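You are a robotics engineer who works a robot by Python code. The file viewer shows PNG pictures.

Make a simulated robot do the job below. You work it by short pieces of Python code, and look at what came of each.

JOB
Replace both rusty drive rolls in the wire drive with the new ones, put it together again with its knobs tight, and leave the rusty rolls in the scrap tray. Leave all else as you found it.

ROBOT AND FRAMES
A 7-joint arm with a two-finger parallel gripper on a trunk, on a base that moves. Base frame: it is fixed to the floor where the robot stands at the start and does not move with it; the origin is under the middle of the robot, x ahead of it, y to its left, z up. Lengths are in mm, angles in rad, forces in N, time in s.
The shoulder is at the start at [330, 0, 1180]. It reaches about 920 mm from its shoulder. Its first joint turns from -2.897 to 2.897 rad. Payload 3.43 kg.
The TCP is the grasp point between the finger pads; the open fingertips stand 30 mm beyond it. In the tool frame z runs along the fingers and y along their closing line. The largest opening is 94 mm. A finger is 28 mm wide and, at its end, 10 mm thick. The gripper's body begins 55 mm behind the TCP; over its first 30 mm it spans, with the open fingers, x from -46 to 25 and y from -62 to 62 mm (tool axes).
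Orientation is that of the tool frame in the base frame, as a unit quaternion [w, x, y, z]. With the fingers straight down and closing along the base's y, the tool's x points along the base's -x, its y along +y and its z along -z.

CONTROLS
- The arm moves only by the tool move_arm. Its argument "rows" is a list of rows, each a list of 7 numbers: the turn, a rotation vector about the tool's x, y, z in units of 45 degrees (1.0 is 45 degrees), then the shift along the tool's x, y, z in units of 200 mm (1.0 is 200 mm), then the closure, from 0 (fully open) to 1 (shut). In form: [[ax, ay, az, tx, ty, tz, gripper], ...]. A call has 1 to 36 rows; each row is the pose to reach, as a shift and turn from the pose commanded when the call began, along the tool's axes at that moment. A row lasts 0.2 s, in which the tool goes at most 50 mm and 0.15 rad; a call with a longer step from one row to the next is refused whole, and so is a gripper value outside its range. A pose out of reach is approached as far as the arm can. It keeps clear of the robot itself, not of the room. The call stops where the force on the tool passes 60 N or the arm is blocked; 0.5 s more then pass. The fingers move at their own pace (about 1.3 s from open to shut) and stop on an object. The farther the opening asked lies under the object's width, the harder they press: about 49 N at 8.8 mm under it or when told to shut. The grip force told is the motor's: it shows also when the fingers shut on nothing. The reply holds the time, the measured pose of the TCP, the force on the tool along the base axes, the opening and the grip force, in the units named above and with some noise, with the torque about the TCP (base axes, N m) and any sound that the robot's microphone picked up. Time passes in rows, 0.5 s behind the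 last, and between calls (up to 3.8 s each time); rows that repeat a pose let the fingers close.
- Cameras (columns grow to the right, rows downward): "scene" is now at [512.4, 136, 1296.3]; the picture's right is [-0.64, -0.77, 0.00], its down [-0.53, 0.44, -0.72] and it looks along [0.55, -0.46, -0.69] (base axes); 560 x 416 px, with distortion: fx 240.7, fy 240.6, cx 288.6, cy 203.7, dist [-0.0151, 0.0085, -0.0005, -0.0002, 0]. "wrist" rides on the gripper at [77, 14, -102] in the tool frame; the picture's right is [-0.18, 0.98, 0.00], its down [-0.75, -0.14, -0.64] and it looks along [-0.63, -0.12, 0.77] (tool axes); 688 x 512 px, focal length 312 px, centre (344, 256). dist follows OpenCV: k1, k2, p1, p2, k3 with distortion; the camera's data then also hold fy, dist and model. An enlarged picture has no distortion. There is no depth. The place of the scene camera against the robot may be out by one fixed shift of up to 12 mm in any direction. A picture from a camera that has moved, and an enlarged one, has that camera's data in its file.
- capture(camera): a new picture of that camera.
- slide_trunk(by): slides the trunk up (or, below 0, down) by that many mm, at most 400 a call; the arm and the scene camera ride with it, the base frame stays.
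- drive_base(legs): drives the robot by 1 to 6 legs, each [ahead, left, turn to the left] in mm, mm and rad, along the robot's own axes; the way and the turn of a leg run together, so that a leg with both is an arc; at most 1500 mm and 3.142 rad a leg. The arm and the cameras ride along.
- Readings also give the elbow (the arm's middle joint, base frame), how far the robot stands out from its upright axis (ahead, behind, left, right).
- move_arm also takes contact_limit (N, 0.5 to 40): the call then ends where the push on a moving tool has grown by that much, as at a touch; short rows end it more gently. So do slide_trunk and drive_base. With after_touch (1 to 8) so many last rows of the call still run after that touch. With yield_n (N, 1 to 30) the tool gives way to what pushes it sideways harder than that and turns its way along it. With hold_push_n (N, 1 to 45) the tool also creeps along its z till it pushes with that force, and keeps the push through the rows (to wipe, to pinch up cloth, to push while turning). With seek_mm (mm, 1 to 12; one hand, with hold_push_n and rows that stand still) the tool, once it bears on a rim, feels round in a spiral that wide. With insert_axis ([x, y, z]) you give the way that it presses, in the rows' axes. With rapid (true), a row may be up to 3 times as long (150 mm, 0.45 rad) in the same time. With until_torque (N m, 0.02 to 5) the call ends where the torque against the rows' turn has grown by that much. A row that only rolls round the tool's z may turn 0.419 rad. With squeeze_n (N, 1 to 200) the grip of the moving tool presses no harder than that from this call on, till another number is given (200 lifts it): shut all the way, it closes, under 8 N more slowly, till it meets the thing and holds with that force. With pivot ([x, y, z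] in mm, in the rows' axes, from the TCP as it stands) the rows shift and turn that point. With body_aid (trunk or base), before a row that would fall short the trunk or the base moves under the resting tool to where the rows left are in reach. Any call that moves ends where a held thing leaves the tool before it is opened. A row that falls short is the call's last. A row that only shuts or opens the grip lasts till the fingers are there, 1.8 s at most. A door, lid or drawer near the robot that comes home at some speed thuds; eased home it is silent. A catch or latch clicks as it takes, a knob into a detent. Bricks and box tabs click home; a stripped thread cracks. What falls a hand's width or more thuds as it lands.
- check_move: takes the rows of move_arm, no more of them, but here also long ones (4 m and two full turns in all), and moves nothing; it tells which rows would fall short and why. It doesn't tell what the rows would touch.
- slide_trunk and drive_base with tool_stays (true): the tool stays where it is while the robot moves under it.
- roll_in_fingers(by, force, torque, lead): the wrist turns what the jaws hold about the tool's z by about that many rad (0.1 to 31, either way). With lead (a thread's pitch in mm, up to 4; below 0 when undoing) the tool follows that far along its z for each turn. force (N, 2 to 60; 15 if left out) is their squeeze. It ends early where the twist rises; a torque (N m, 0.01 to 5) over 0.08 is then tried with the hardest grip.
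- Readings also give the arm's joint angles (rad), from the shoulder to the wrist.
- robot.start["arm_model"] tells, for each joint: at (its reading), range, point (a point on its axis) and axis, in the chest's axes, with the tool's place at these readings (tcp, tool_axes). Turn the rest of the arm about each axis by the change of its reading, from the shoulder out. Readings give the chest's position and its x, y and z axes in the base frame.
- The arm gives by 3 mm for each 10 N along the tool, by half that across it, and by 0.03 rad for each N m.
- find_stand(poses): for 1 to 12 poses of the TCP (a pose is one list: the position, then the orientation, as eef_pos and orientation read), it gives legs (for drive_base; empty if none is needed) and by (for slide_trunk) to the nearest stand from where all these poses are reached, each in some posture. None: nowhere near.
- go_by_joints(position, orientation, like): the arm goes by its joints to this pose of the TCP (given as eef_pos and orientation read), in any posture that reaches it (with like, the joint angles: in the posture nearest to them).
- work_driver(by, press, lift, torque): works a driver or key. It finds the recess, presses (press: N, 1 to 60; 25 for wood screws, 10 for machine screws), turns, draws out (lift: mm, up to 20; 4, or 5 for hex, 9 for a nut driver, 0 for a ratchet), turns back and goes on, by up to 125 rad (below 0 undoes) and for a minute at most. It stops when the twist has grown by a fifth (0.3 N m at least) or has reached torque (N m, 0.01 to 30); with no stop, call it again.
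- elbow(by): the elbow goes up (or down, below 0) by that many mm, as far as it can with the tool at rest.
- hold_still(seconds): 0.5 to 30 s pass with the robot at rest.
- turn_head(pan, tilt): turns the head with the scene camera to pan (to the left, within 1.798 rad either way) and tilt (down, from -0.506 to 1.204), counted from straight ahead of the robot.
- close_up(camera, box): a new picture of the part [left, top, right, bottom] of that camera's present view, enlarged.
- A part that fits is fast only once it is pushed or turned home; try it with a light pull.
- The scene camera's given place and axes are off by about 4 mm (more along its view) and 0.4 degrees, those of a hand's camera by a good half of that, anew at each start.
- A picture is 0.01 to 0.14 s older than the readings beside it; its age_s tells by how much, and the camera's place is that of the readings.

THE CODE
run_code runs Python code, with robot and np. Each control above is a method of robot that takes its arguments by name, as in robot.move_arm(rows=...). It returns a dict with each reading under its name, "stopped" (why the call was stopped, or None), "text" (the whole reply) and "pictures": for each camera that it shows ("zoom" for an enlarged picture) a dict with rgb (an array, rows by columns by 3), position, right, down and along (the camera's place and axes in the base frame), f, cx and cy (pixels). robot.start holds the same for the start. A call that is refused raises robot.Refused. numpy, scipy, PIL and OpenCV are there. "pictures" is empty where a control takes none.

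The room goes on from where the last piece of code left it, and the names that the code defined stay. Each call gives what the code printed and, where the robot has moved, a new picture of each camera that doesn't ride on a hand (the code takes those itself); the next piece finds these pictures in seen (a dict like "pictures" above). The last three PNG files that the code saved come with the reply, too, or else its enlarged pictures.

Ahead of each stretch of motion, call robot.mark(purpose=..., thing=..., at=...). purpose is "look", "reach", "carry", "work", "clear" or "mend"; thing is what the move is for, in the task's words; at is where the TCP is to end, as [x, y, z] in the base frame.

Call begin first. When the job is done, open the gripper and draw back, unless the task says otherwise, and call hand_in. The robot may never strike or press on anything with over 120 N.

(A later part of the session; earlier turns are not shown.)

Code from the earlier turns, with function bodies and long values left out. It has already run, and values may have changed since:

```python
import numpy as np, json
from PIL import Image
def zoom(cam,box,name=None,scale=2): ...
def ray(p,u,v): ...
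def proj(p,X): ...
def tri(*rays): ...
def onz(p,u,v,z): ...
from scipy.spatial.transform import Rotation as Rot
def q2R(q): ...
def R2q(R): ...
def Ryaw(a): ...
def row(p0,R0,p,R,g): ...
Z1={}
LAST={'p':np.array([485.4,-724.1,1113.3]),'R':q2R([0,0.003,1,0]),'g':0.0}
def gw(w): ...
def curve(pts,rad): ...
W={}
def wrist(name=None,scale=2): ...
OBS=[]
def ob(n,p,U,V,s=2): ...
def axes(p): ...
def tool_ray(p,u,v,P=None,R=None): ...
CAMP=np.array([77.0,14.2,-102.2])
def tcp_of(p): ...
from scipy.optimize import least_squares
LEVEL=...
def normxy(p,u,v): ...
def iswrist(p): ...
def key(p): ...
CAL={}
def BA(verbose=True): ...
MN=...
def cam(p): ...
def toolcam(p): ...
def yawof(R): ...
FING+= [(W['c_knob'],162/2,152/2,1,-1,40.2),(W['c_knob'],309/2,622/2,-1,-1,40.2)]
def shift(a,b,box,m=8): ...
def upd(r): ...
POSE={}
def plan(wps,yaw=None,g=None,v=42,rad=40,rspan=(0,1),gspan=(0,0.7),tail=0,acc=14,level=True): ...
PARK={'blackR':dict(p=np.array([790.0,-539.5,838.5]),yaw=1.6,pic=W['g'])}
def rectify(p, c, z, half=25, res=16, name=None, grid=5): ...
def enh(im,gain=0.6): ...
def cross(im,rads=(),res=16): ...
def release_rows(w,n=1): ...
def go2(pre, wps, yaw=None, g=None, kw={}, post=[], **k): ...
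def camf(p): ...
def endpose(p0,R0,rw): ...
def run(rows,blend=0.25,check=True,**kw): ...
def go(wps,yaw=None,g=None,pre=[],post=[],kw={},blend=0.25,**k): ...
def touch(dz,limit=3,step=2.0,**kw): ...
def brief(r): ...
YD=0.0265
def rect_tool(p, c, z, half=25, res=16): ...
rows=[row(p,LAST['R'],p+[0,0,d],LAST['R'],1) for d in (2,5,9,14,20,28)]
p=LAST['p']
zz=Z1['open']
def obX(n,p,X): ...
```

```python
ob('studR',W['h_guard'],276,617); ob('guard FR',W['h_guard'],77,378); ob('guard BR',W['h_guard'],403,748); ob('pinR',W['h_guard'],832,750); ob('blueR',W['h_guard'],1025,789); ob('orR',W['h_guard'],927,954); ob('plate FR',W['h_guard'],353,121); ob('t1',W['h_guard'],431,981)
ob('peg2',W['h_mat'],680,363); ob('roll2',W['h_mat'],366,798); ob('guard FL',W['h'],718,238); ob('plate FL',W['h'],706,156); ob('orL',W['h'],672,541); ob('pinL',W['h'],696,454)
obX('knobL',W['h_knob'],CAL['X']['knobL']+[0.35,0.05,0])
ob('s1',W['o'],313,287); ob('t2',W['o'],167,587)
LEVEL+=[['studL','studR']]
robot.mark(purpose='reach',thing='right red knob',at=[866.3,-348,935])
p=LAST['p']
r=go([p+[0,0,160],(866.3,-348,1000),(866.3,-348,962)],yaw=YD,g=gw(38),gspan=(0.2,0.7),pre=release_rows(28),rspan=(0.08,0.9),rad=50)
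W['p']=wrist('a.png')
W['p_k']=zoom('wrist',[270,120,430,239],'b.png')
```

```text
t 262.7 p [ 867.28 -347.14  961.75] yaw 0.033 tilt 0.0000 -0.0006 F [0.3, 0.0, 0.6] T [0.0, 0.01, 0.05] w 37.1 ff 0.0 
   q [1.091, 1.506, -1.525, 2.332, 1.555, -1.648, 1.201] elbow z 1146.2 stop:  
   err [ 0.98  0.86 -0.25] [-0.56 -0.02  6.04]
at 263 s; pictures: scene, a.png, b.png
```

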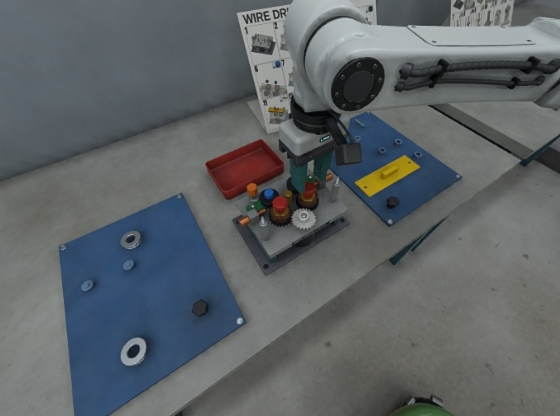

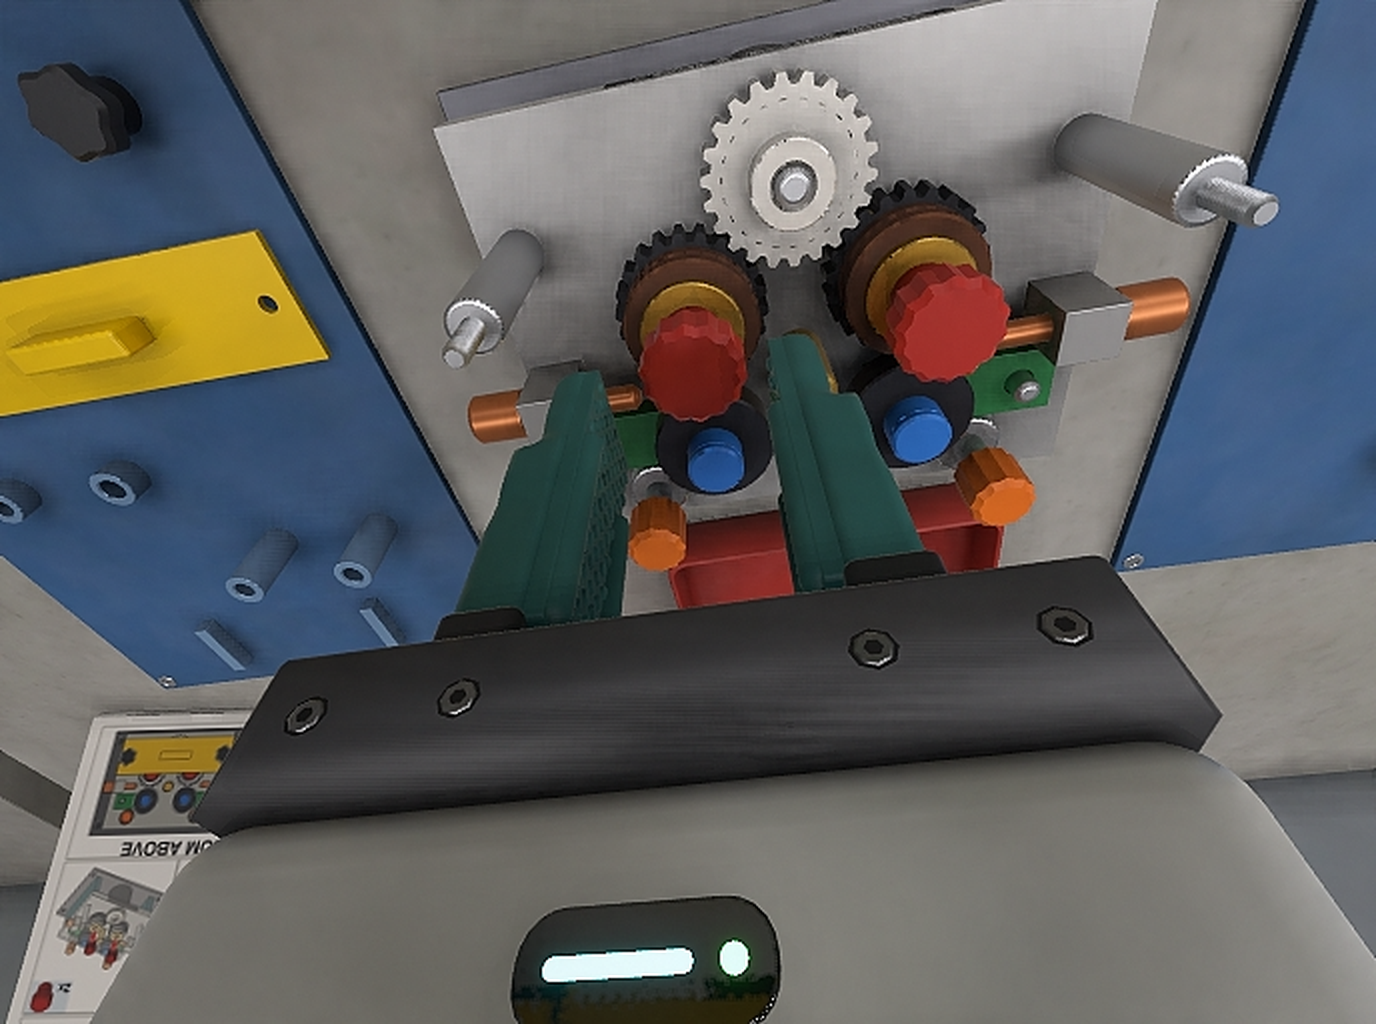

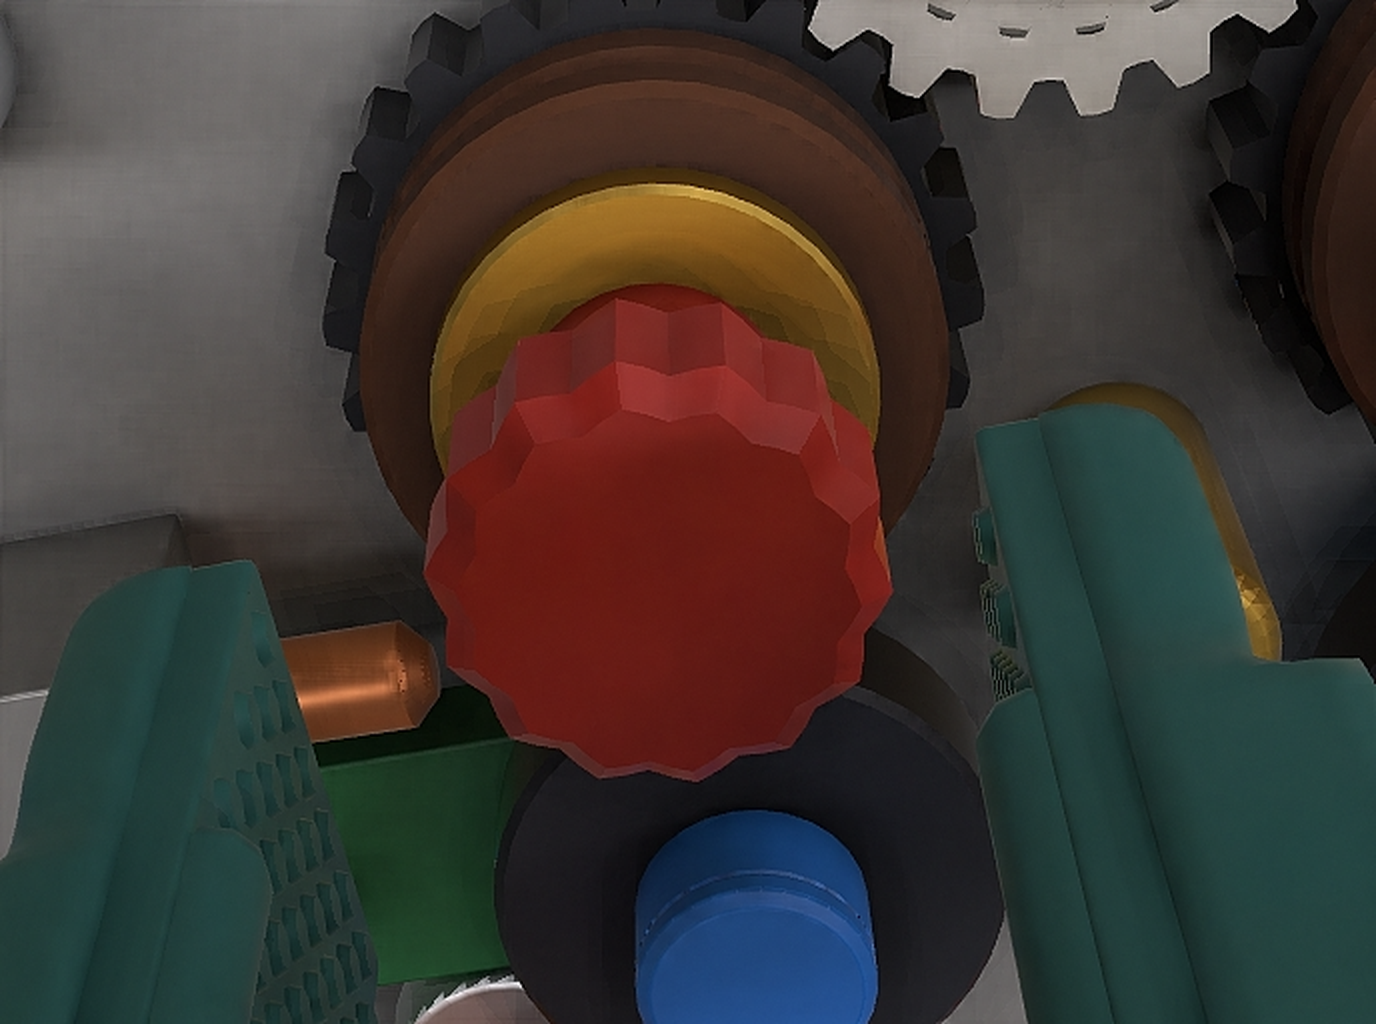

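```python
W['p_l']=zoom('wrist',[380,60,650,261],'a.png')
W['p_r']=zoom('wrist',[200,50,470,251],'b.png')
Z1['p']=zoom('scene',[245,165,345,239])
```

```text
at 263 s; pictures: a.png, b.png
```

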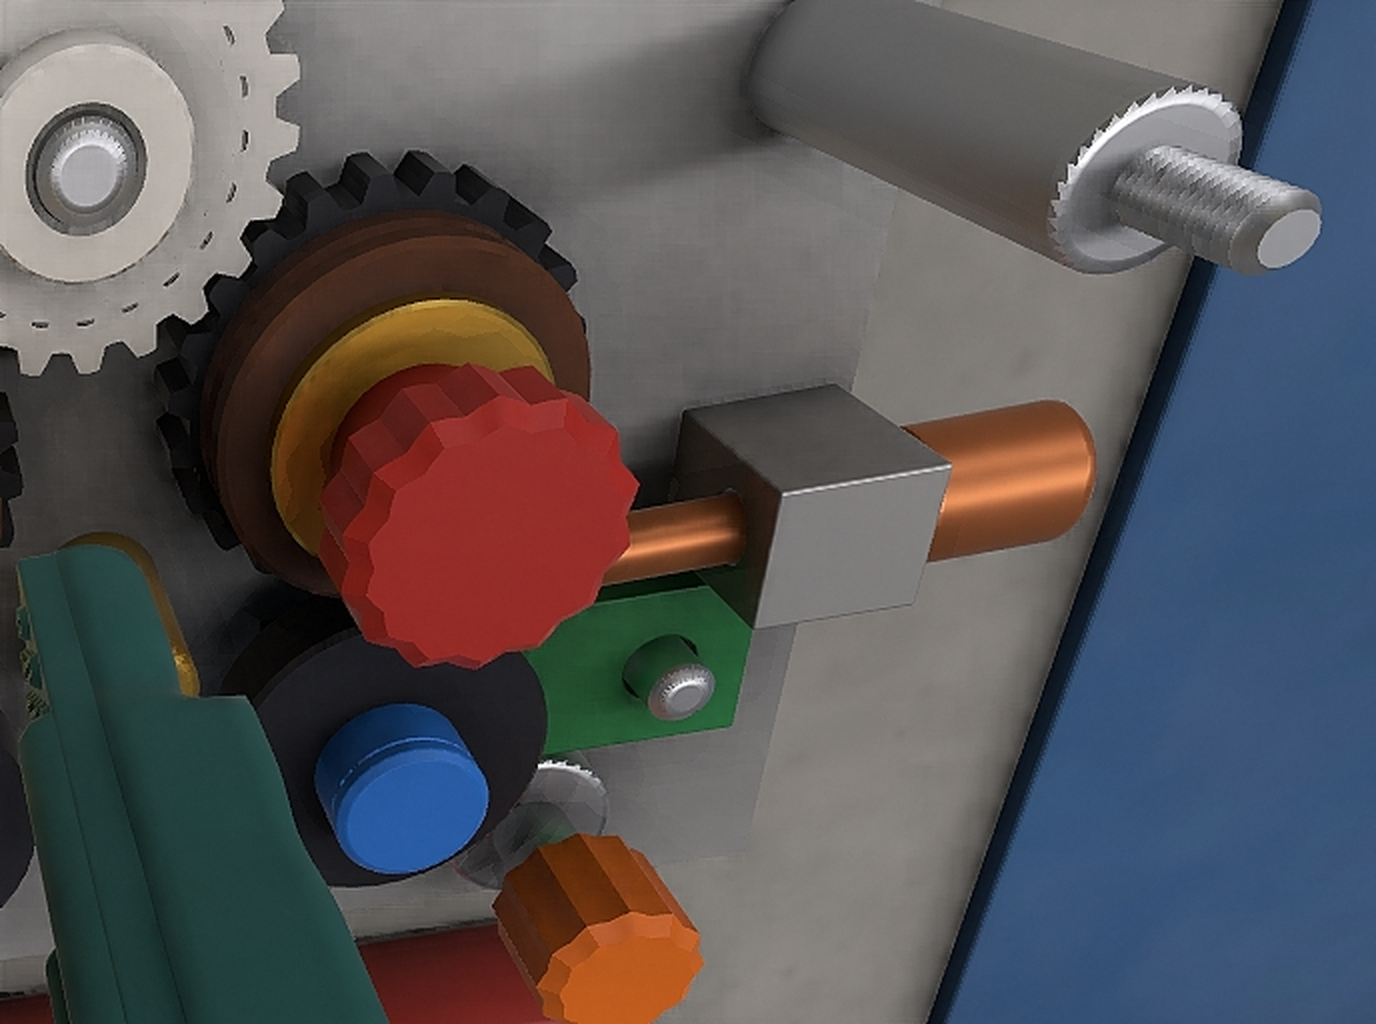

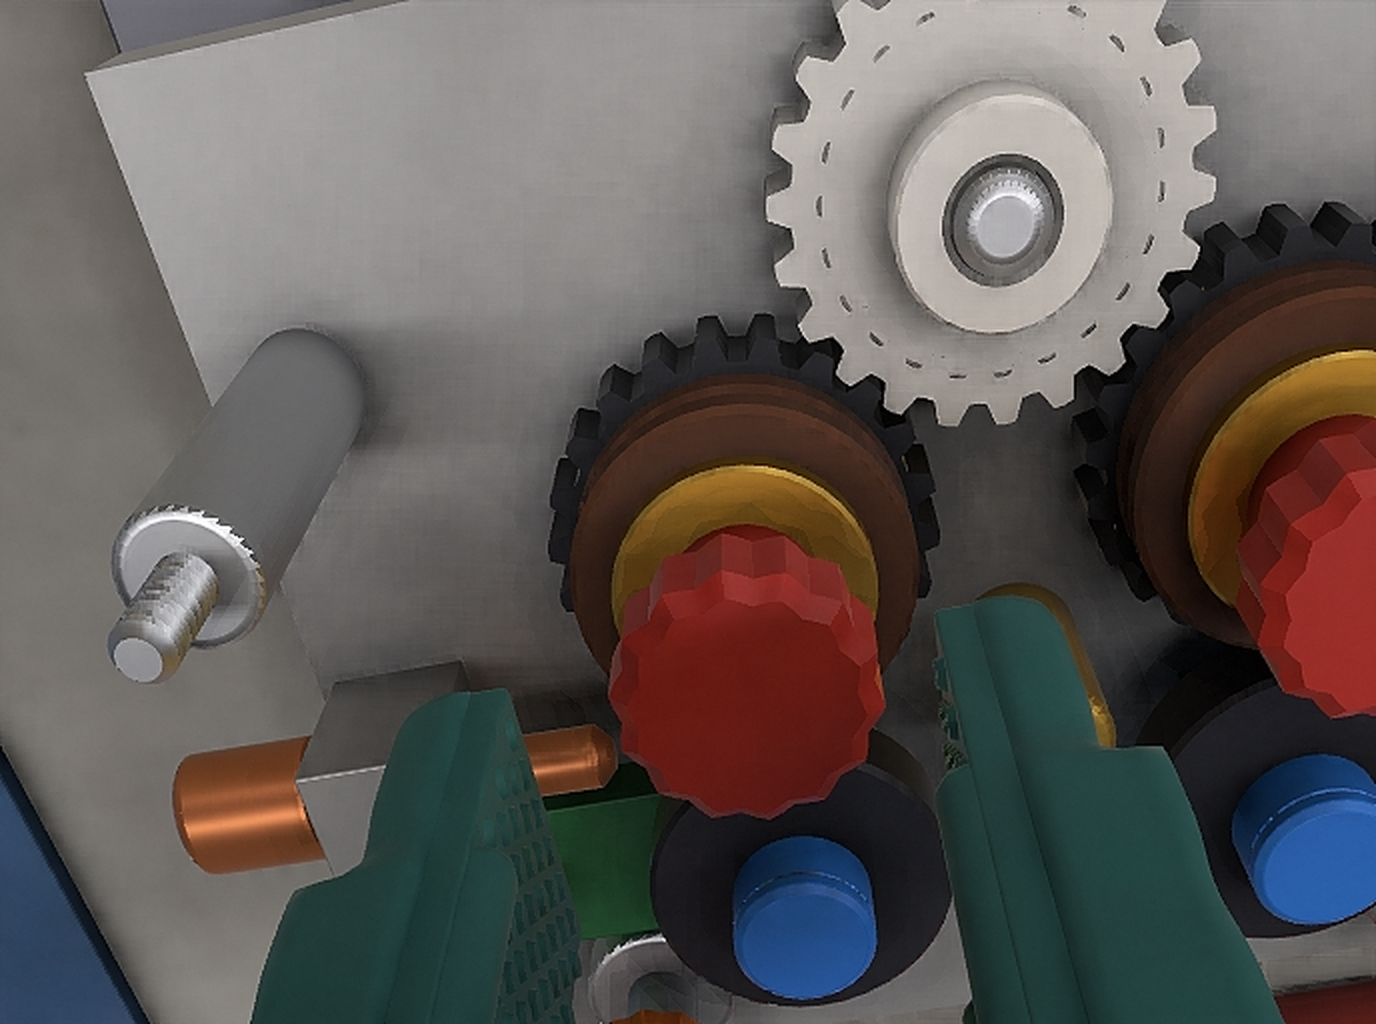

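```python
ob('studL',W['p_l'],1289,239); ob('studR',W['p_r'],139,659); ob('motor',W['p_r'],1004,224); ob('motor',Z1['open'],656,559); ob('pinL',W['p_l'],686,691); ob('blueL',W['p_l'],412,818); ob('blueR',W['p_r'],804,943); ob('plate FR',W['p_r'],85,74)
ob('redR',W['p_k'],661,596); ob('redL',W['p_l'],497,549); ob('redL',Z1['open'],391,417); ob('redR',Z1['open'],710,252); ob('orL',W['p_l'],623,983)
LEVEL+=[['redL','redR']]
OBS[:]=[o for o in OBS if not(o[0]=='orL' and o[1] is Z1['drive'])]
# use the fused tool pose for wrist pictures that have one
def nominal(p):
    if iswrist(p) and key(p) in POSE:
        P,R=POSE[key(p)]; return P+R.apply(CAMP),R.as_matrix()@MN
    return np.array(p['position'],float),Rot.from_matrix(axes(p)).as_matrix()
import inspect
def BA(verbose=True,show=None):
    names=sorted({o[0] for o in OBS}); views=sorted({key(o[1]) for o in OBS})
    X0=[CAL['X'][n] if n in CAL['X'] else tri(*[ray(cam(p),u,v) for m,p,u,v in OBS if m==n])[0] for n in names]
    I=np.array([names.index(o[0]) for o in OBS]); J=np.array([views.index(key(o[1])) for o in OBS]); ISW=np.array([iswrist(o[1]) for o in OBS])
    POS=np.array([nominal(o[1])[0] for o in OBS]); AA=np.array([nominal(o[1])[1] for o in OBS]); XY=np.array([normxy(*o[1:]) for o in OBS]); SG=np.array([max(0.5/o[1]['f'],0.0006) for o in OBS])
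    fpre=[(normxy(p,u,v),sx,sy,w,max(0.5/p['f'],0.0006)) for p,u,v,sx,sy,w in FING]; nv=len(views)
    LV=[[names.index(n) for n in L if n in names] for L in LEVEL]
    def res(x):
        wc,sc,sh,fg=x[:6],x[6:12],x[12:15],x[15:17]; V=x[17:17+6*nv].reshape(nv,6); X=x[17+6*nv:].reshape(-1,3)
        Rw=Rot.from_rotvec(wc[3:]/1000).as_matrix(); Rs=Rot.from_rotvec(sc[3:]/1000).as_matrix(); RV=Rot.from_rotvec(V[:,3:]/1000).as_matrix()
        A2=RV[J]@AA; o=POS+V[J,:3]+np.where(ISW[:,None],A2@wc[:3],A2@sc[:3]+sh); A3=np.where(ISW[:,None,None],A2@Rw,A2@Rs)
        c=np.einsum('nij,ni->nj',A3,X[I]-o); out=list(((c[:,:2]/c[:,2:]-XY)/SG[:,None]).ravel())
        for xy,sx,sy,w,sg in fpre:
            c=(MN@Rw).T@(np.array([sx*fg[0],sy*(w/2+fg[1]),30])-CAMP-MN@wc[:3]); out+=list((c[:2]/c[2]-xy)/sg)
        for L in LV:
            z=X[L,2]; out+=list((z-z.mean())/0.15)
        out+=list(wc[:3]/2)+list(wc[3:]/3.5)+list(sc[:3]/4)+list(sc[3:]/6)+list(sh/5)+[(fg[0]-13.8)/0.5,(fg[1]-0.7)/0.5]
        out+=list((V[:,:3]/0.6).ravel())+list((V[:,3:]/1.5).ravel())
        return np.array(out)
    x0=np.r_[CAL['wc'],CAL['sc'],CAL['sh'],13.8,0.7,np.zeros(6*nv),np.ravel(X0)]
    s=least_squares(res,x0,loss='soft_l1',f_scale=2,x_scale='jac'); x=s.x
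    sd=np.sqrt(np.diag(np.linalg.pinv(s.jac.T@s.jac)))
    CAL.update(wc=x[:6],sc=x[6:12],sh=x[12:15],X=dict(zip(names,x[17+6*nv:].reshape(-1,3))),V=dict(zip(views,x[17:17+6*nv].reshape(nv,6))))
    print('cost',round(s.cost),'n',len(s.fun),'wc',x[:6],'+-',sd[:6],'\nsc',x[6:12],'sh',x[12:15],'fg',x[15:17])
    if verbose:
        for k,v in CAL['V'].items(): print(np.array(k),v)
    for i,n in enumerate(names):
        if verbose or (show and n in show): print(n,CAL['X'][n],sd[17+6*nv+3*i:20+6*nv+3*i])
    rr=s.fun[:2*len(OBS)].reshape(-1,2)
    print([(o[0],np.round(r,1).tolist()) for o,r in zip(OBS,rr) if np.abs(r).max()>3.5])
BA()
def camb(p):
    # picture with the pose from the joint fit
    pos,A=nominal(p); V=CAL['V'].get(key(p),np.zeros(6)); A=Rot.from_rotvec(V[3:]/1000).as_matrix()@A; q=dict(p)
    c=CAL['wc'] if iswrist(p) else CAL['sc']; q['position']=pos+V[:3]+A@c[:3]+(0 if iswrist(p) else CAL['sh'])
    q['right'],q['down'],q['along']=(A@Rot.from_rotvec(c[3:]/1000).as_matrix()).T
    return q
def fitcirc(p,pts,c,z0,r0):
    # height and radius of a circle about the upright axis through c
    def f(x): return [np.linalg.norm(onz(p,u/2,v/2,x[0])[:2]-c[:2])-x[1] for u,v in pts]
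    s=least_squares(f,[z0,r0]); return s.x,np.round(s.fun,2)
k=CAL['X']['redR']; p=camb(W['p_k'])
print('washer top',fitcirc(p,[(655,186),(437,385),(878,380),(500,250),(810,250)],k,895,14))
print('roll top',fitcirc(p,[(655,80),(362,350),(948,345),(440,160),(860,155),(410,510),(905,515)],k,890,19))
print('press top',fitcirc(p,[(497,880),(1002,870),(540,775),(940,750)],CAL['X']['blueR'],890,19))
k=CAL['X']['redL']; p=camb(W['p_l'])
print('washer top',fitcirc(p,[(440,301),(274,460),(330,350),(530,335),(300,535)],k,895,14))
print('roll top',fitcirc(p,[(450,235),(218,450),(300,290),(590,370),(280,578)],k,890,19))
print('block',onz(p,783/2,493/2,895),onz(p,950/2,463/2,895),onz(p,756/2,628/2,895),'cu tip',onz(camb(W['p_k']),440/2,680/2,885))
```

```text
cost 180 n 455 wc [-1.13  0.79  0.5  -0.27  1.74  4.04] +- [0.17 0.19 0.51 1.05 1.12 1.03] 
sc [ 1.75 -1.12 -2.83 -5.04 -3.54 -4.71] sh [-1.86 -2.27  5.16] fg [13.65  0.76]
[ 512.4  136.  1296.3] [-0.01 -0.05 -0.08  0.1  -0.28  0.06]
[ 640.7 -159.6 1280.5] [ 0.21 -0.02 -0.17  0.24  0.06 -0.16]
[ 640.9 -159.6 1267.1] [-0.23  0.04  0.33 -0.22  0.45  0.5 ]
[ 743.2 -431.5 1152.4] [-0.86  0.19  0.52  1.63  0.65 -1.13]
[ 761.8 -223.  1094.2] [ 0.06 -0.34  0.03  0.5   0.59  2.36]
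[ 762.5 -381.9 1105.3] [ 0.14 -0.95  0.64  0.5  -0.81 -0.85]
[ 767.4 -381.9 1063.8] [0.03 0.34 0.43 0.37 0.34 0.55]
[ 790.4 -336.7 1063. ] [-0.42 -0.32 -0.32 -1.03  0.25 -0.65]
[ 826.  -394.5 1084.9] [ 0.72  0.19 -0.88 -0.74 -2.48  0.19]
[ 850.7 -682.1  942.9] [ 0.21  0.08  0.02 -0.01 -0.11  0.03]
[ 919.3 -412.6 1065.4] [ 0.08  0.74 -0.61  0.56  1.17 -1.86]
base FR [ 803.63 -426.38  804.96] [0.35 0.34 0.75]
blueL [ 906.25 -282.09  902.69] [0.37 0.36 0.55]
blueR [ 908.04 -345.99  902.75] [0.35 0.3  0.55]
bolt FR [ 817.9  -416.68  805.92] [0.34 0.33 0.72]
brass [ 887.33 -314.78  898.88] [0.34 0.33 0.59]
guard BL [ 864.66 -223.23  927.89] [0.38 0.44 0.53]
guard BR [ 869.6  -407.13  927.97] [0.31 0.29 0.52]
guard FL [ 811.37 -225.1   927.9 ] [0.37 0.43 0.53]
guard FR [ 816.18 -408.47  928.08] [0.29 0.29 0.52]
knobL [ 838.68 -235.64  950.63] [0.36 0.4  0.52]
knobR [ 842.64 -396.01  950.57] [0.33 0.29 0.55]
motor [ 831.99 -316.16  891.8 ] [0.38 0.32 0.93]
orL [ 928.51 -257.45  911.66] [0.48 0.41 0.58]
orR [ 931.95 -370.06  911.51] [0.43 0.33 0.58]
peg1 [954.32  92.35 815.19] [0.91 1.05 0.87]
peg2 [956.6   17.28 815.15] [0.8  0.9  0.86]
pinL [ 904.8  -243.87  886.34] [0.39 0.42 0.57]
pinR [ 908.63 -384.17  886.6 ] [0.35 0.3  0.57]
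plate BL [ 944.22 -221.11  869.09] [0.62 0.54 0.62]
plate FL [ 803.32 -224.76  869.13] [0.39 0.44 0.6 ]
plate FR [ 807.99 -408.64  869.09] [0.31 0.32 0.6 ]
redL [ 863.59 -282.7   920.64] [0.43 0.39 0.72]
redR [ 865.15 -346.91  920.59] [0.42 0.31 0.74]
riv1 BR [1080.85 -120.7   806.03] [0.98 0.91 0.86]
riv2 BL [1091.86 -498.92  805.99] [0.97 0.64 0.86]
riv2 BR [1097.91 -750.96  805.99] [1.15 1.33 0.87]
riv2 FL [ 759.16 -507.15  805.96] [0.41 0.49 0.86]
riv2 FR [ 765.63 -759.01  805.98] [0.63 1.16 0.87]
roll1 [795.16  37.14 817.12] [0.72 0.9  0.86]
roll2 [1011.87    0.94  817.11] [0.88 0.9  0.85]
s1 [ 933.89 -648.71  817.74] [0.57 0.58 0.76]
s2 [ 935.22 -713.11  818.57] [1.04 1.63 1.5 ]
s3 [ 870.66 -720.21  818.17] [0.8  1.59 1.44]
studL [ 838.25 -235.77  939.99] [0.37 0.46 0.57]
studR [ 842.22 -395.52  940.11] [0.32 0.36 0.58]
t1 [ 985.6  -536.76  844.19] [0.62 0.71 0.68]
t2 [ 987.86 -597.26  844.19] [0.61 0.57 0.65]
[('guard BL', [-4.3, -1.0]), ('blueL', [-3.6, 1.4]), ('orL', [1.3, 4.7]), ('pinR', [0.9, -3.7]), ('guard FL', [-3.9, 0.9]), ('orL', [-1.4, -4.2])]
washer top (array([894.56,  14.66]), array([ 0.11,  0.02,  0.03,  0.07, -0.23]))
roll top (array([889.82,  19.94]), array([-0.2 ,  0.04, -0.22,  0.41, -0.08, -0.17,  0.21]))
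press top (array([890.66,  19.62]), array([ 0.21, -0.18,  0.26, -0.3 ]))
washer top (array([893.39,  14.67]), array([-0.14,  0.2 , -0.01, -0.09,  0.04]))
roll top (array([889.22,  20.04]), array([-0.3 ,  0.06,  0.14, -0.29,  0.39]))
block [ 875.04 -242.7   895.  ] [ 874.35 -225.59  895.  ] [ 891.48 -242.07  895.  ] cu tip [ 888.15 -366.91  885.  ]
at 263 s; pictures: none, as the robot has not moved
```

```python
k=CAL['X']['redR']
r=go([(k[0],k[1],952),(k[0],k[1],937)],yaw=YD,g=gw(36),v=12,rad=5)
W['q_k']=zoom('wrist',[280,150,420,254])
Image.fromarray(cross(rect_tool(W['q_k'],(0,0),LAST['m'][2]-k[2],20),[11.3])).save('a.png')
Z1['q']=zoom('scene',[265,155,358,224],'b.png')
```

```text
t 264.2 p [ 863.95 -346.44  936.16] yaw 0.025 tilt -0.0014 -0.0005 F [0.5, -0.6, 0.1] T [0.02, 0.0, -0.02] w 36.3 ff 0.0 
   q [1.096, 1.466, -1.587, 2.339, 1.485, -1.632, 1.211] elbow z 1125.4 stop:  
   err [-1.2   0.47 -0.84] [-0.51  1.44 -1.86]
at 264 s; pictures: scene, a.png, b.png
```

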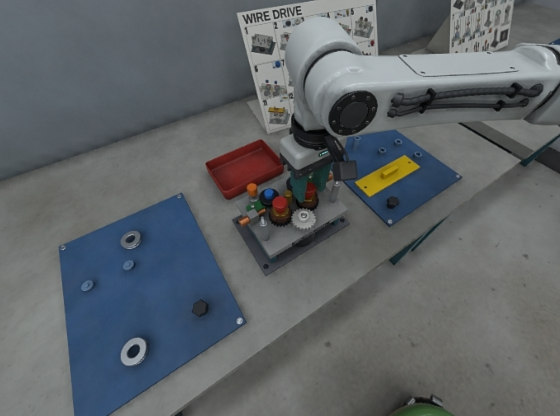

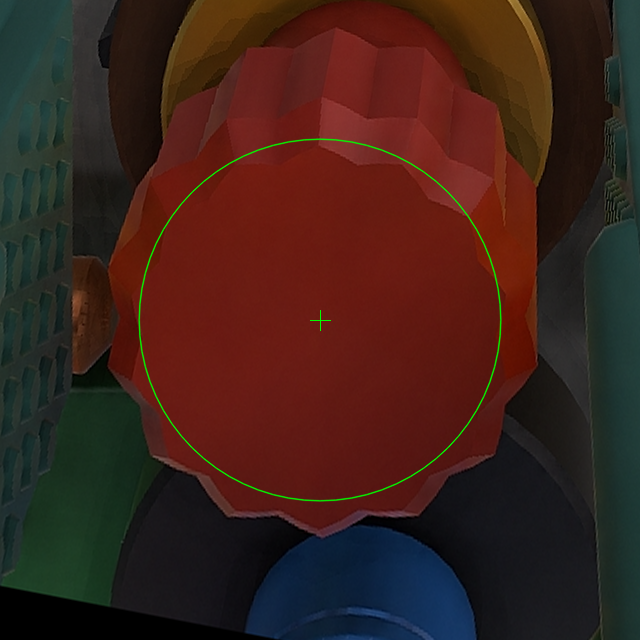

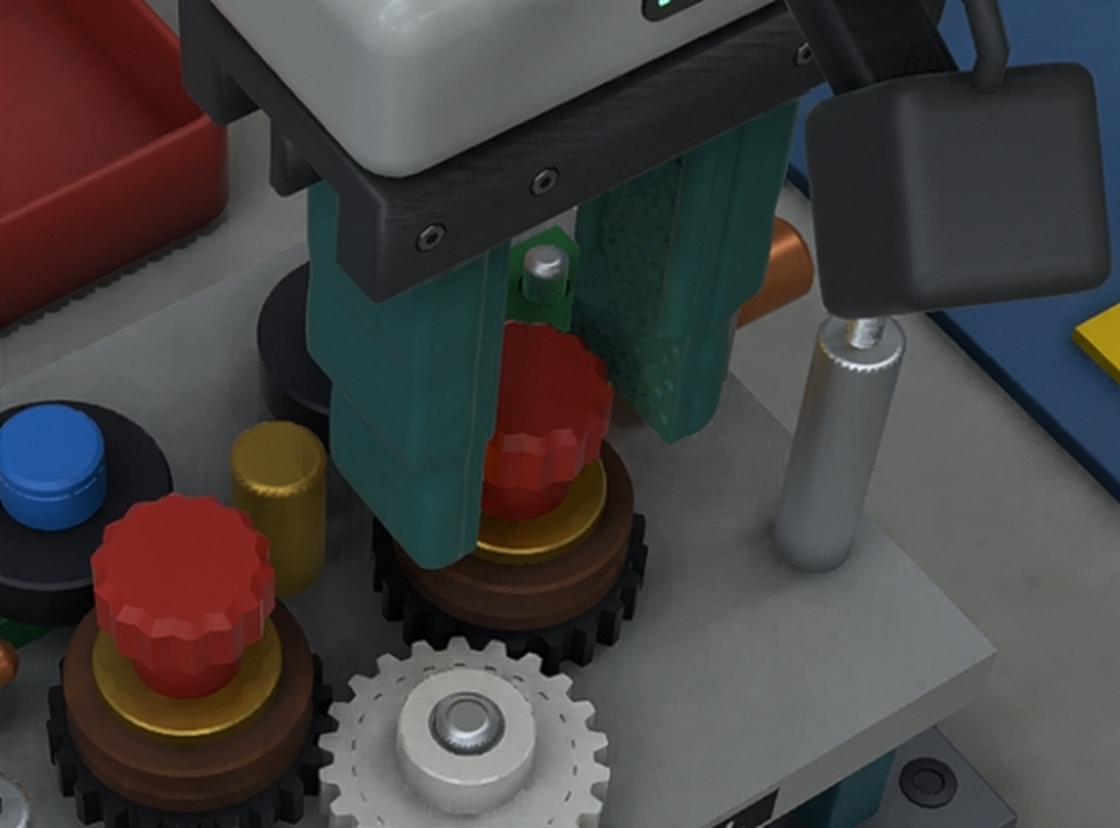

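```python
robot.mark(purpose='work',thing='right red knob (unscrew)',at=[865,-347,945])
r=upd(robot.elbow(by=150)); brief(r)
r=upd(robot.roll_in_fingers(by=-31,force=20,torque=1.5,lead=-1.0)); brief(r)
W['r_k']=zoom('wrist',[280,150,420,254])
Image.fromarray(cross(rect_tool(W['r_k'],(0,0),15.6,20),[11.8])).save('a.png')
Z1['r']=zoom('scene',[265,155,358,224],'b.png')
```

```text
t 265.5 p [ 864.11 -346.14  935.94] yaw 0.025 tilt -0.0013 -0.0012 F [0.3, -0.2, -0.3] T [-0.05, 0.0, 0.01] w 36.3 ff 0.0 
   q [1.03, 1.902, -1.857, 2.339, 1.625, -1.141, 1.218] elbow z 1276.2 stop:  
t 329.1 p [ 864.49 -348.28  939.42] yaw 3.873 tilt 0.0002 -0.0104 F [0.3, 0.3, 0.3] T [0.03, -0.03, -0.01] w 40.8 ff 0.1 
   q [1.089, 1.374, -1.539, 2.337, 1.445, -1.738, -2.644] elbow z 1098.3 stop:  {'mean force': [-0.19, -0.02, 0.48], 'fingers rolled': -16.406, 'strokes': 6}
at 329 s; pictures: scene, a.png, b.png
```

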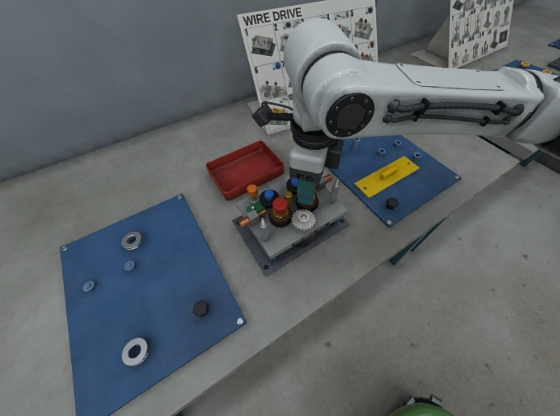

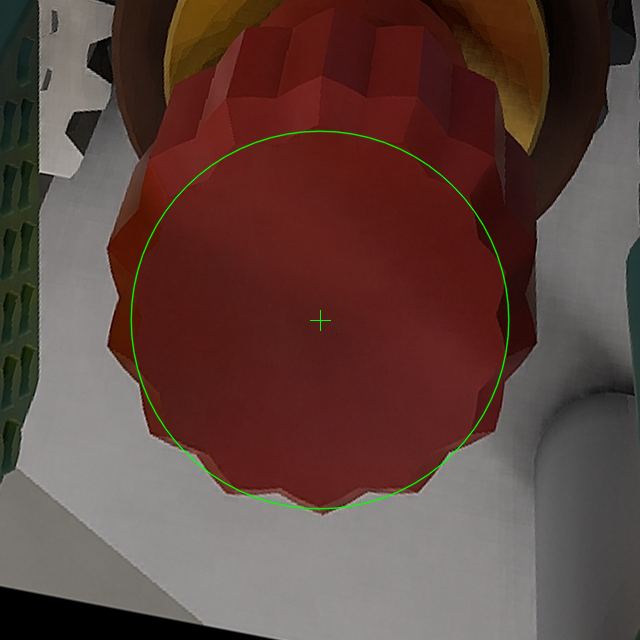

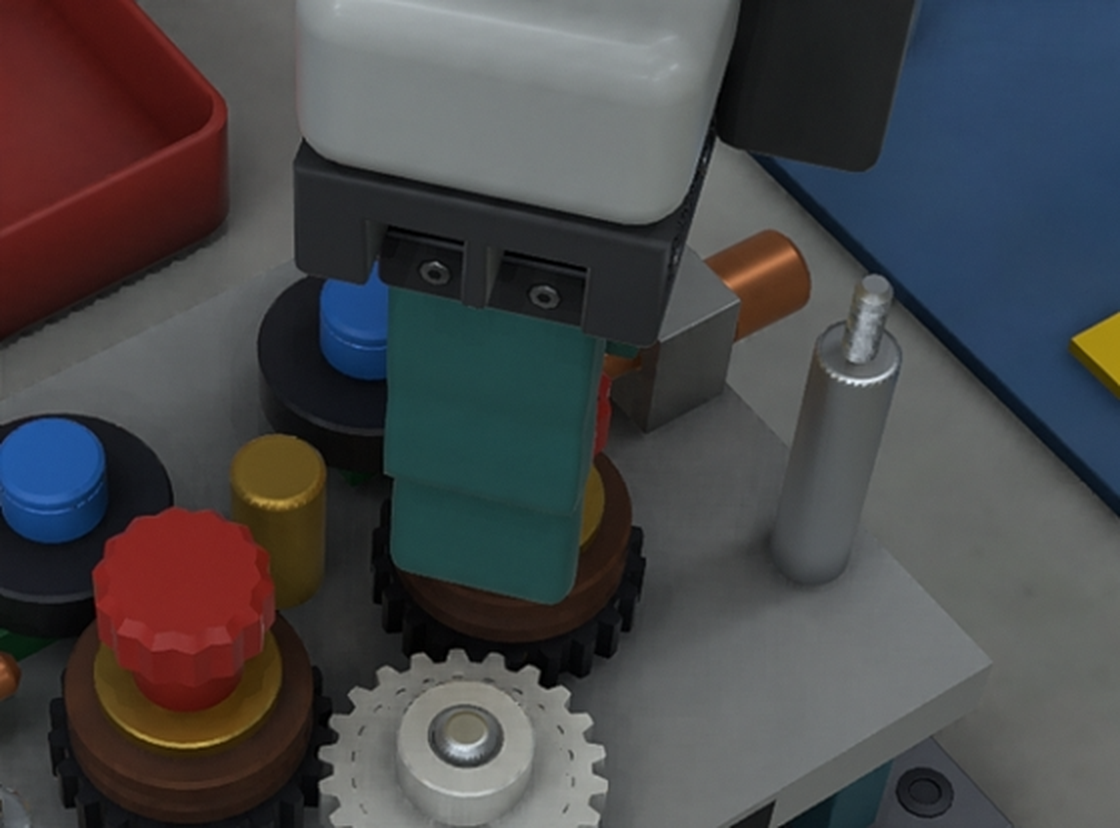

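```python
r=upd(robot.roll_in_fingers(by=-31,force=20,lead=-1.0)); brief(r)
W['s_k']=zoom('wrist',[280,150,420,254])
Image.fromarray(cross(rect_tool(W['s_k'],(0,0),15.6,20),[11.8])).save('a.png')
Z1['s']=zoom('scene',[265,155,358,224],'b.png')
```

```text
t 371.6 p [ 865.44 -347.12  947.15] yaw 3.873 tilt -0.0026 -0.0105 F [-0.1, 0.0, 0.5] T [0.01, 0.0, 0.02] w 26.2 ff 17.2 
   q [1.084, 1.428, -1.527, 2.335, 1.494, -1.712, -2.635] elbow z 1112.7 stop: it has come off its thread and is still held {'fingers rolled': -9.425, 'strokes': 4}
at 372 s; pictures: scene, a.png, b.png
```

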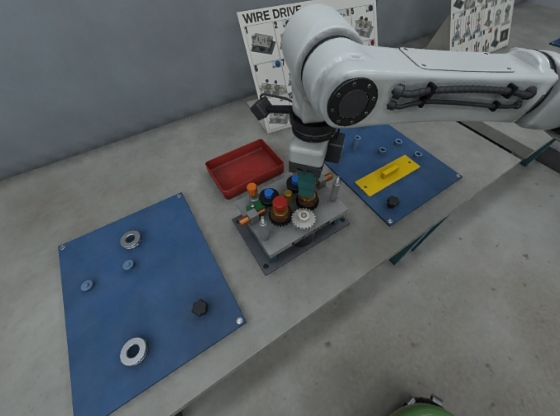

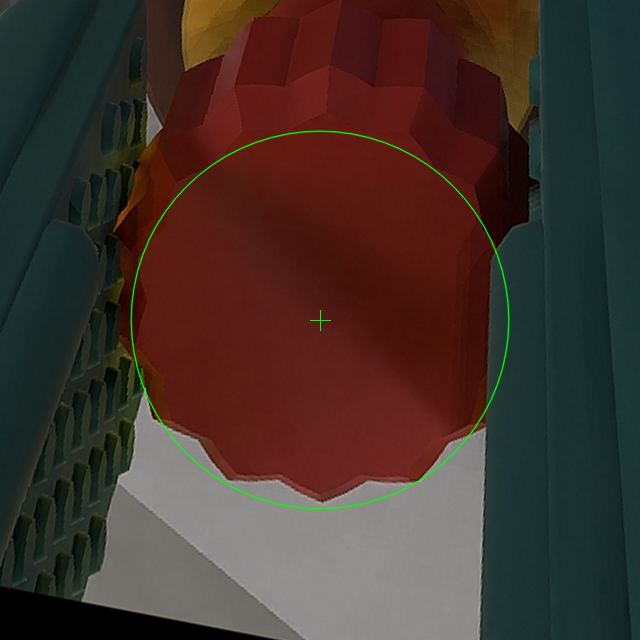

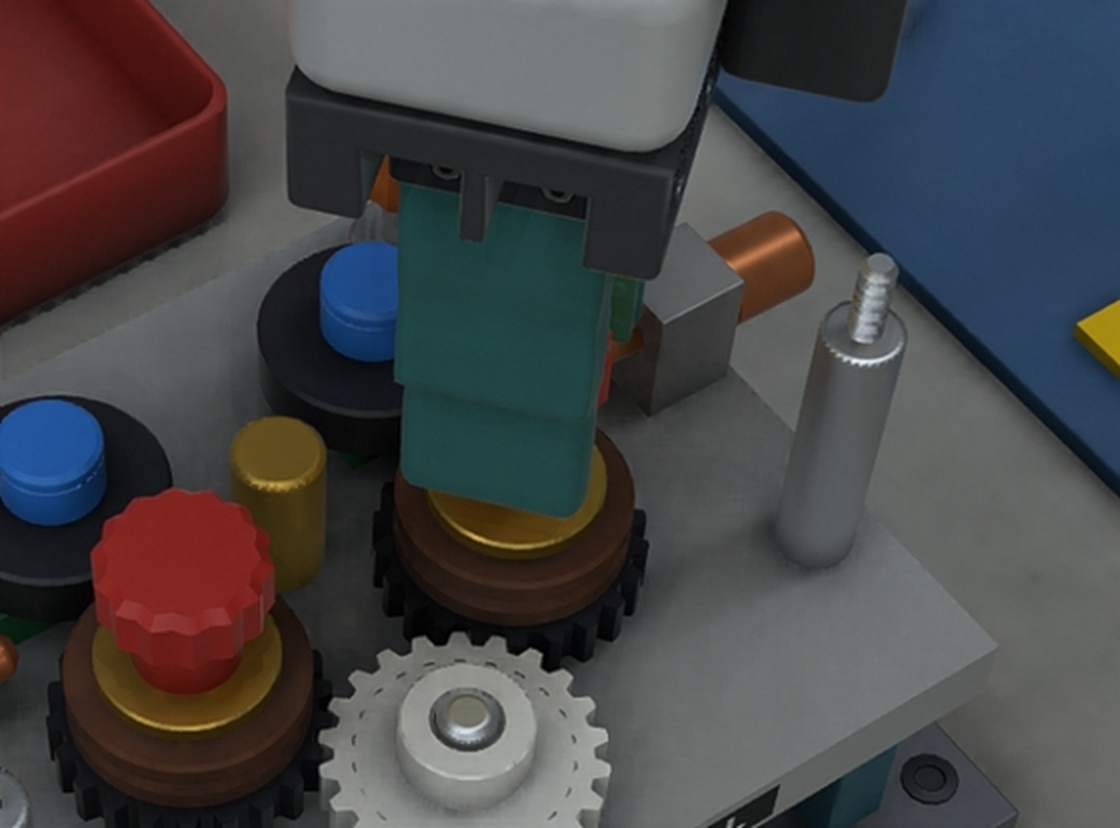

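```python
LAST['g']=1.0
robot.mark(purpose='carry',thing='right red knob',at=[928,-535,849])
p=LAST['p']
r=go([p+[0,0,55],(928,-535,1000),(928,-535,860)],yaw=2.1,rspan=(0.08,0.95),rad=40,kw=dict(squeeze_n=20))
r=touch(17)
PARK['redR']=dict(p=LAST['m'].copy(),yaw=LAST['yaw'],pic=zoom('wrist',[280,150,420,254]))
W['t']=wrist('a.png')
Z1['t']=zoom('scene',[255,165,348,234],'b.png')
```

```text
t 375.4 p [ 927.7  -534.43  860.26] yaw 2.106 tilt -0.0010 -0.0029 F [-0.2, -0.3, -0.3] T [0.0, 0.02, 0.0] w 26.2 ff 16.6 
   q [1.264, 1.354, -1.672, 1.881, 1.33, -1.545, -1.477] elbow z 1082.4 stop:  
   err [-0.3   0.57  0.26] [-2.92  0.99  6.34]
t 377.6 p [ 926.92 -533.74  848.25] yaw 2.106 tilt -0.0002 -0.0014 F [-0.3, -0.6, 1.0] T [-0.01, -0.02, -0.03] w 26.2 ff 16.6 
   q [1.264, 1.335, -1.689, 1.873, 1.307, -1.532, -1.48] elbow z 1076.2 stop: stopped in row 9: the force on the tool changed by as much as was asked; the commanded pose now lies on the row's line, as far along as the tool got
at 378 s; pictures: scene, a.png, b.png
```

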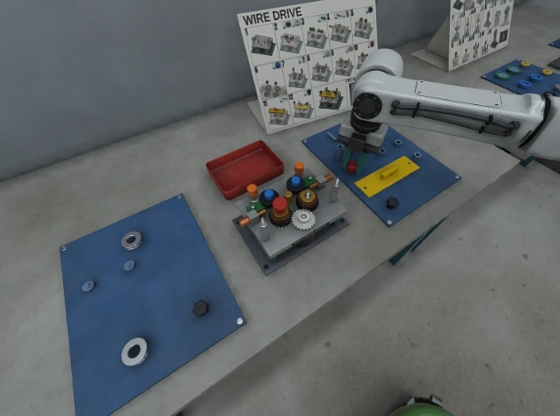

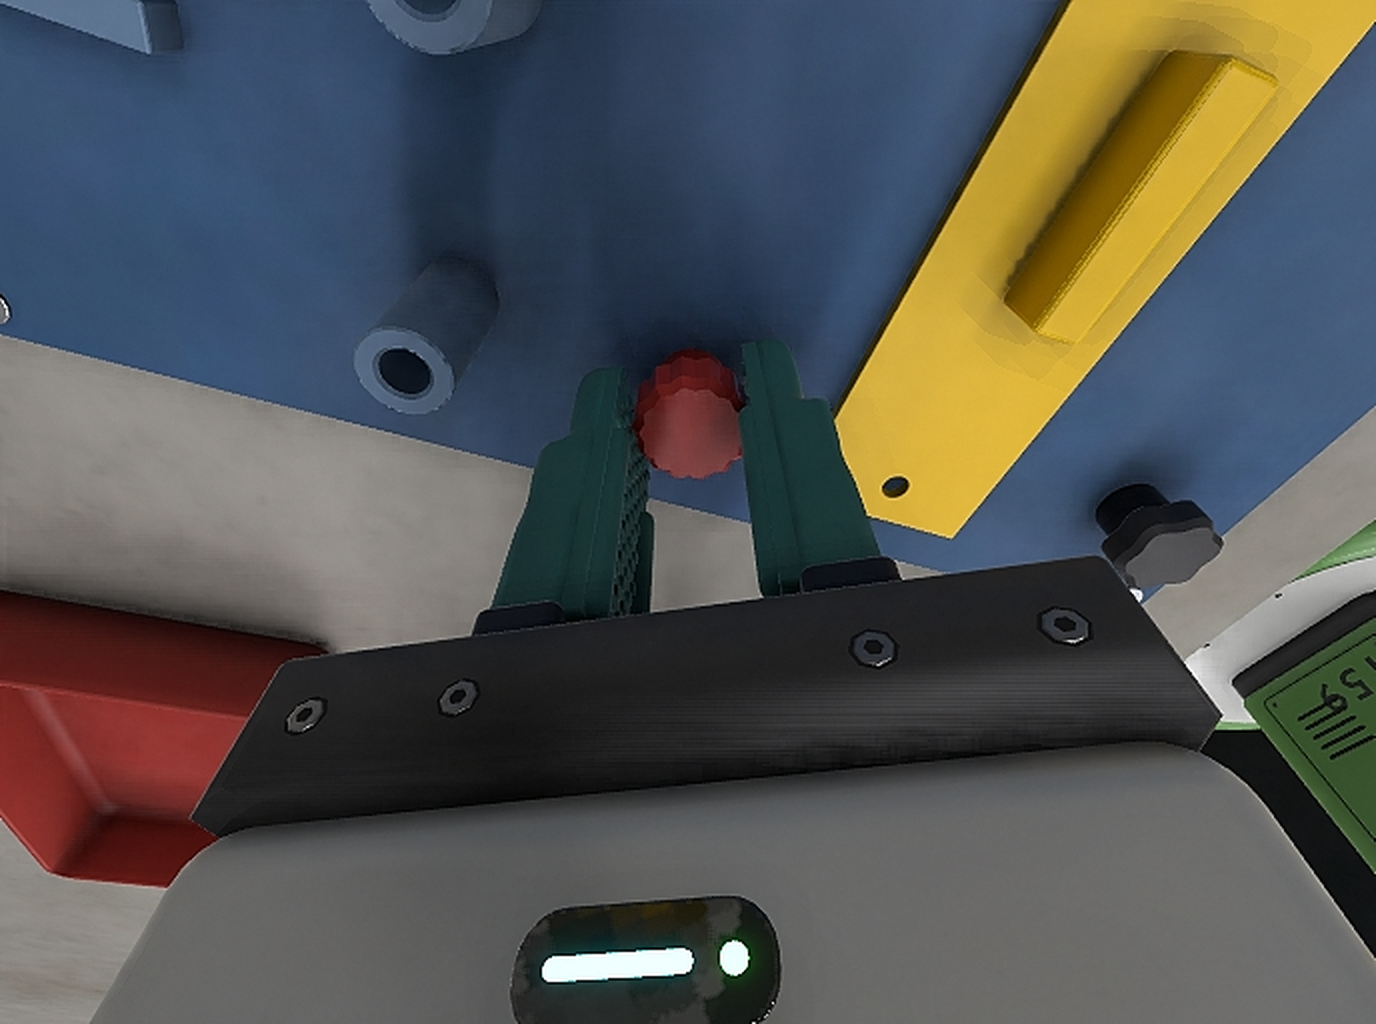

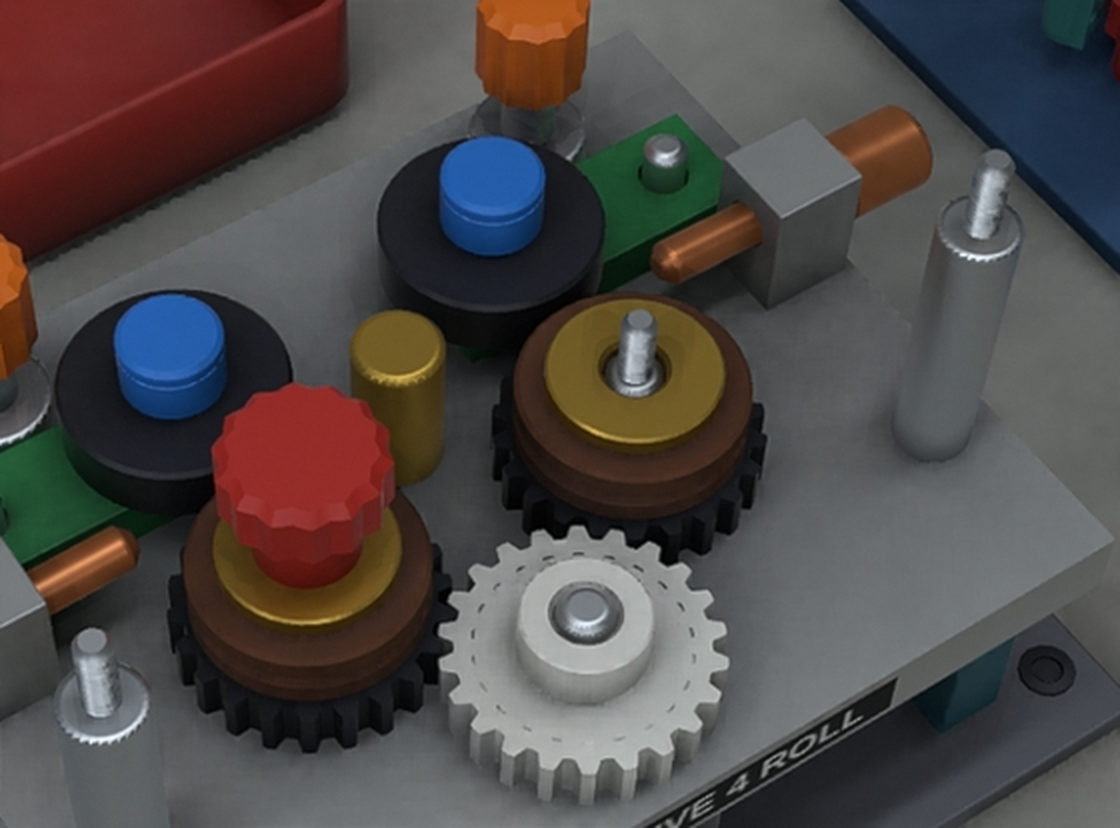

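```python
k=CAL['X']['redL']
robot.mark(purpose='reach',thing='left red knob',at=[k[0],k[1],937])
p=LAST['p']
r=go([p+[0,0,150],(k[0],k[1],1000),(k[0],k[1],958)],yaw=YD,pre=release_rows(36),rspan=(0.1,0.9),rad=45)
W['u']=wrist(); W['u_k']=zoom('wrist',[270,120,430,239]); W['u_r']=zoom('wrist',[150,110,330,244],'b.png')
Image.fromarray(cross(rectify(camf(W['u_k']),k,k[2],20),[11.8])).save('a.png')
```

```text
t 383.0 p [ 865.45 -283.24  958.11] yaw 0.025 tilt 0.0005 -0.0052 F [0.1, 0.2, 0.0] T [-0.01, -0.03, 0.01] w 36.1 ff 0.0 
   q [0.935, 1.573, -1.574, 2.339, 1.569, -1.571, 1.374] elbow z 1165.6 stop:  
   err [ 1.86 -0.54  0.11] [-5.24 -0.52 -1.08]
at 383 s; pictures: scene, b.png, a.png
```

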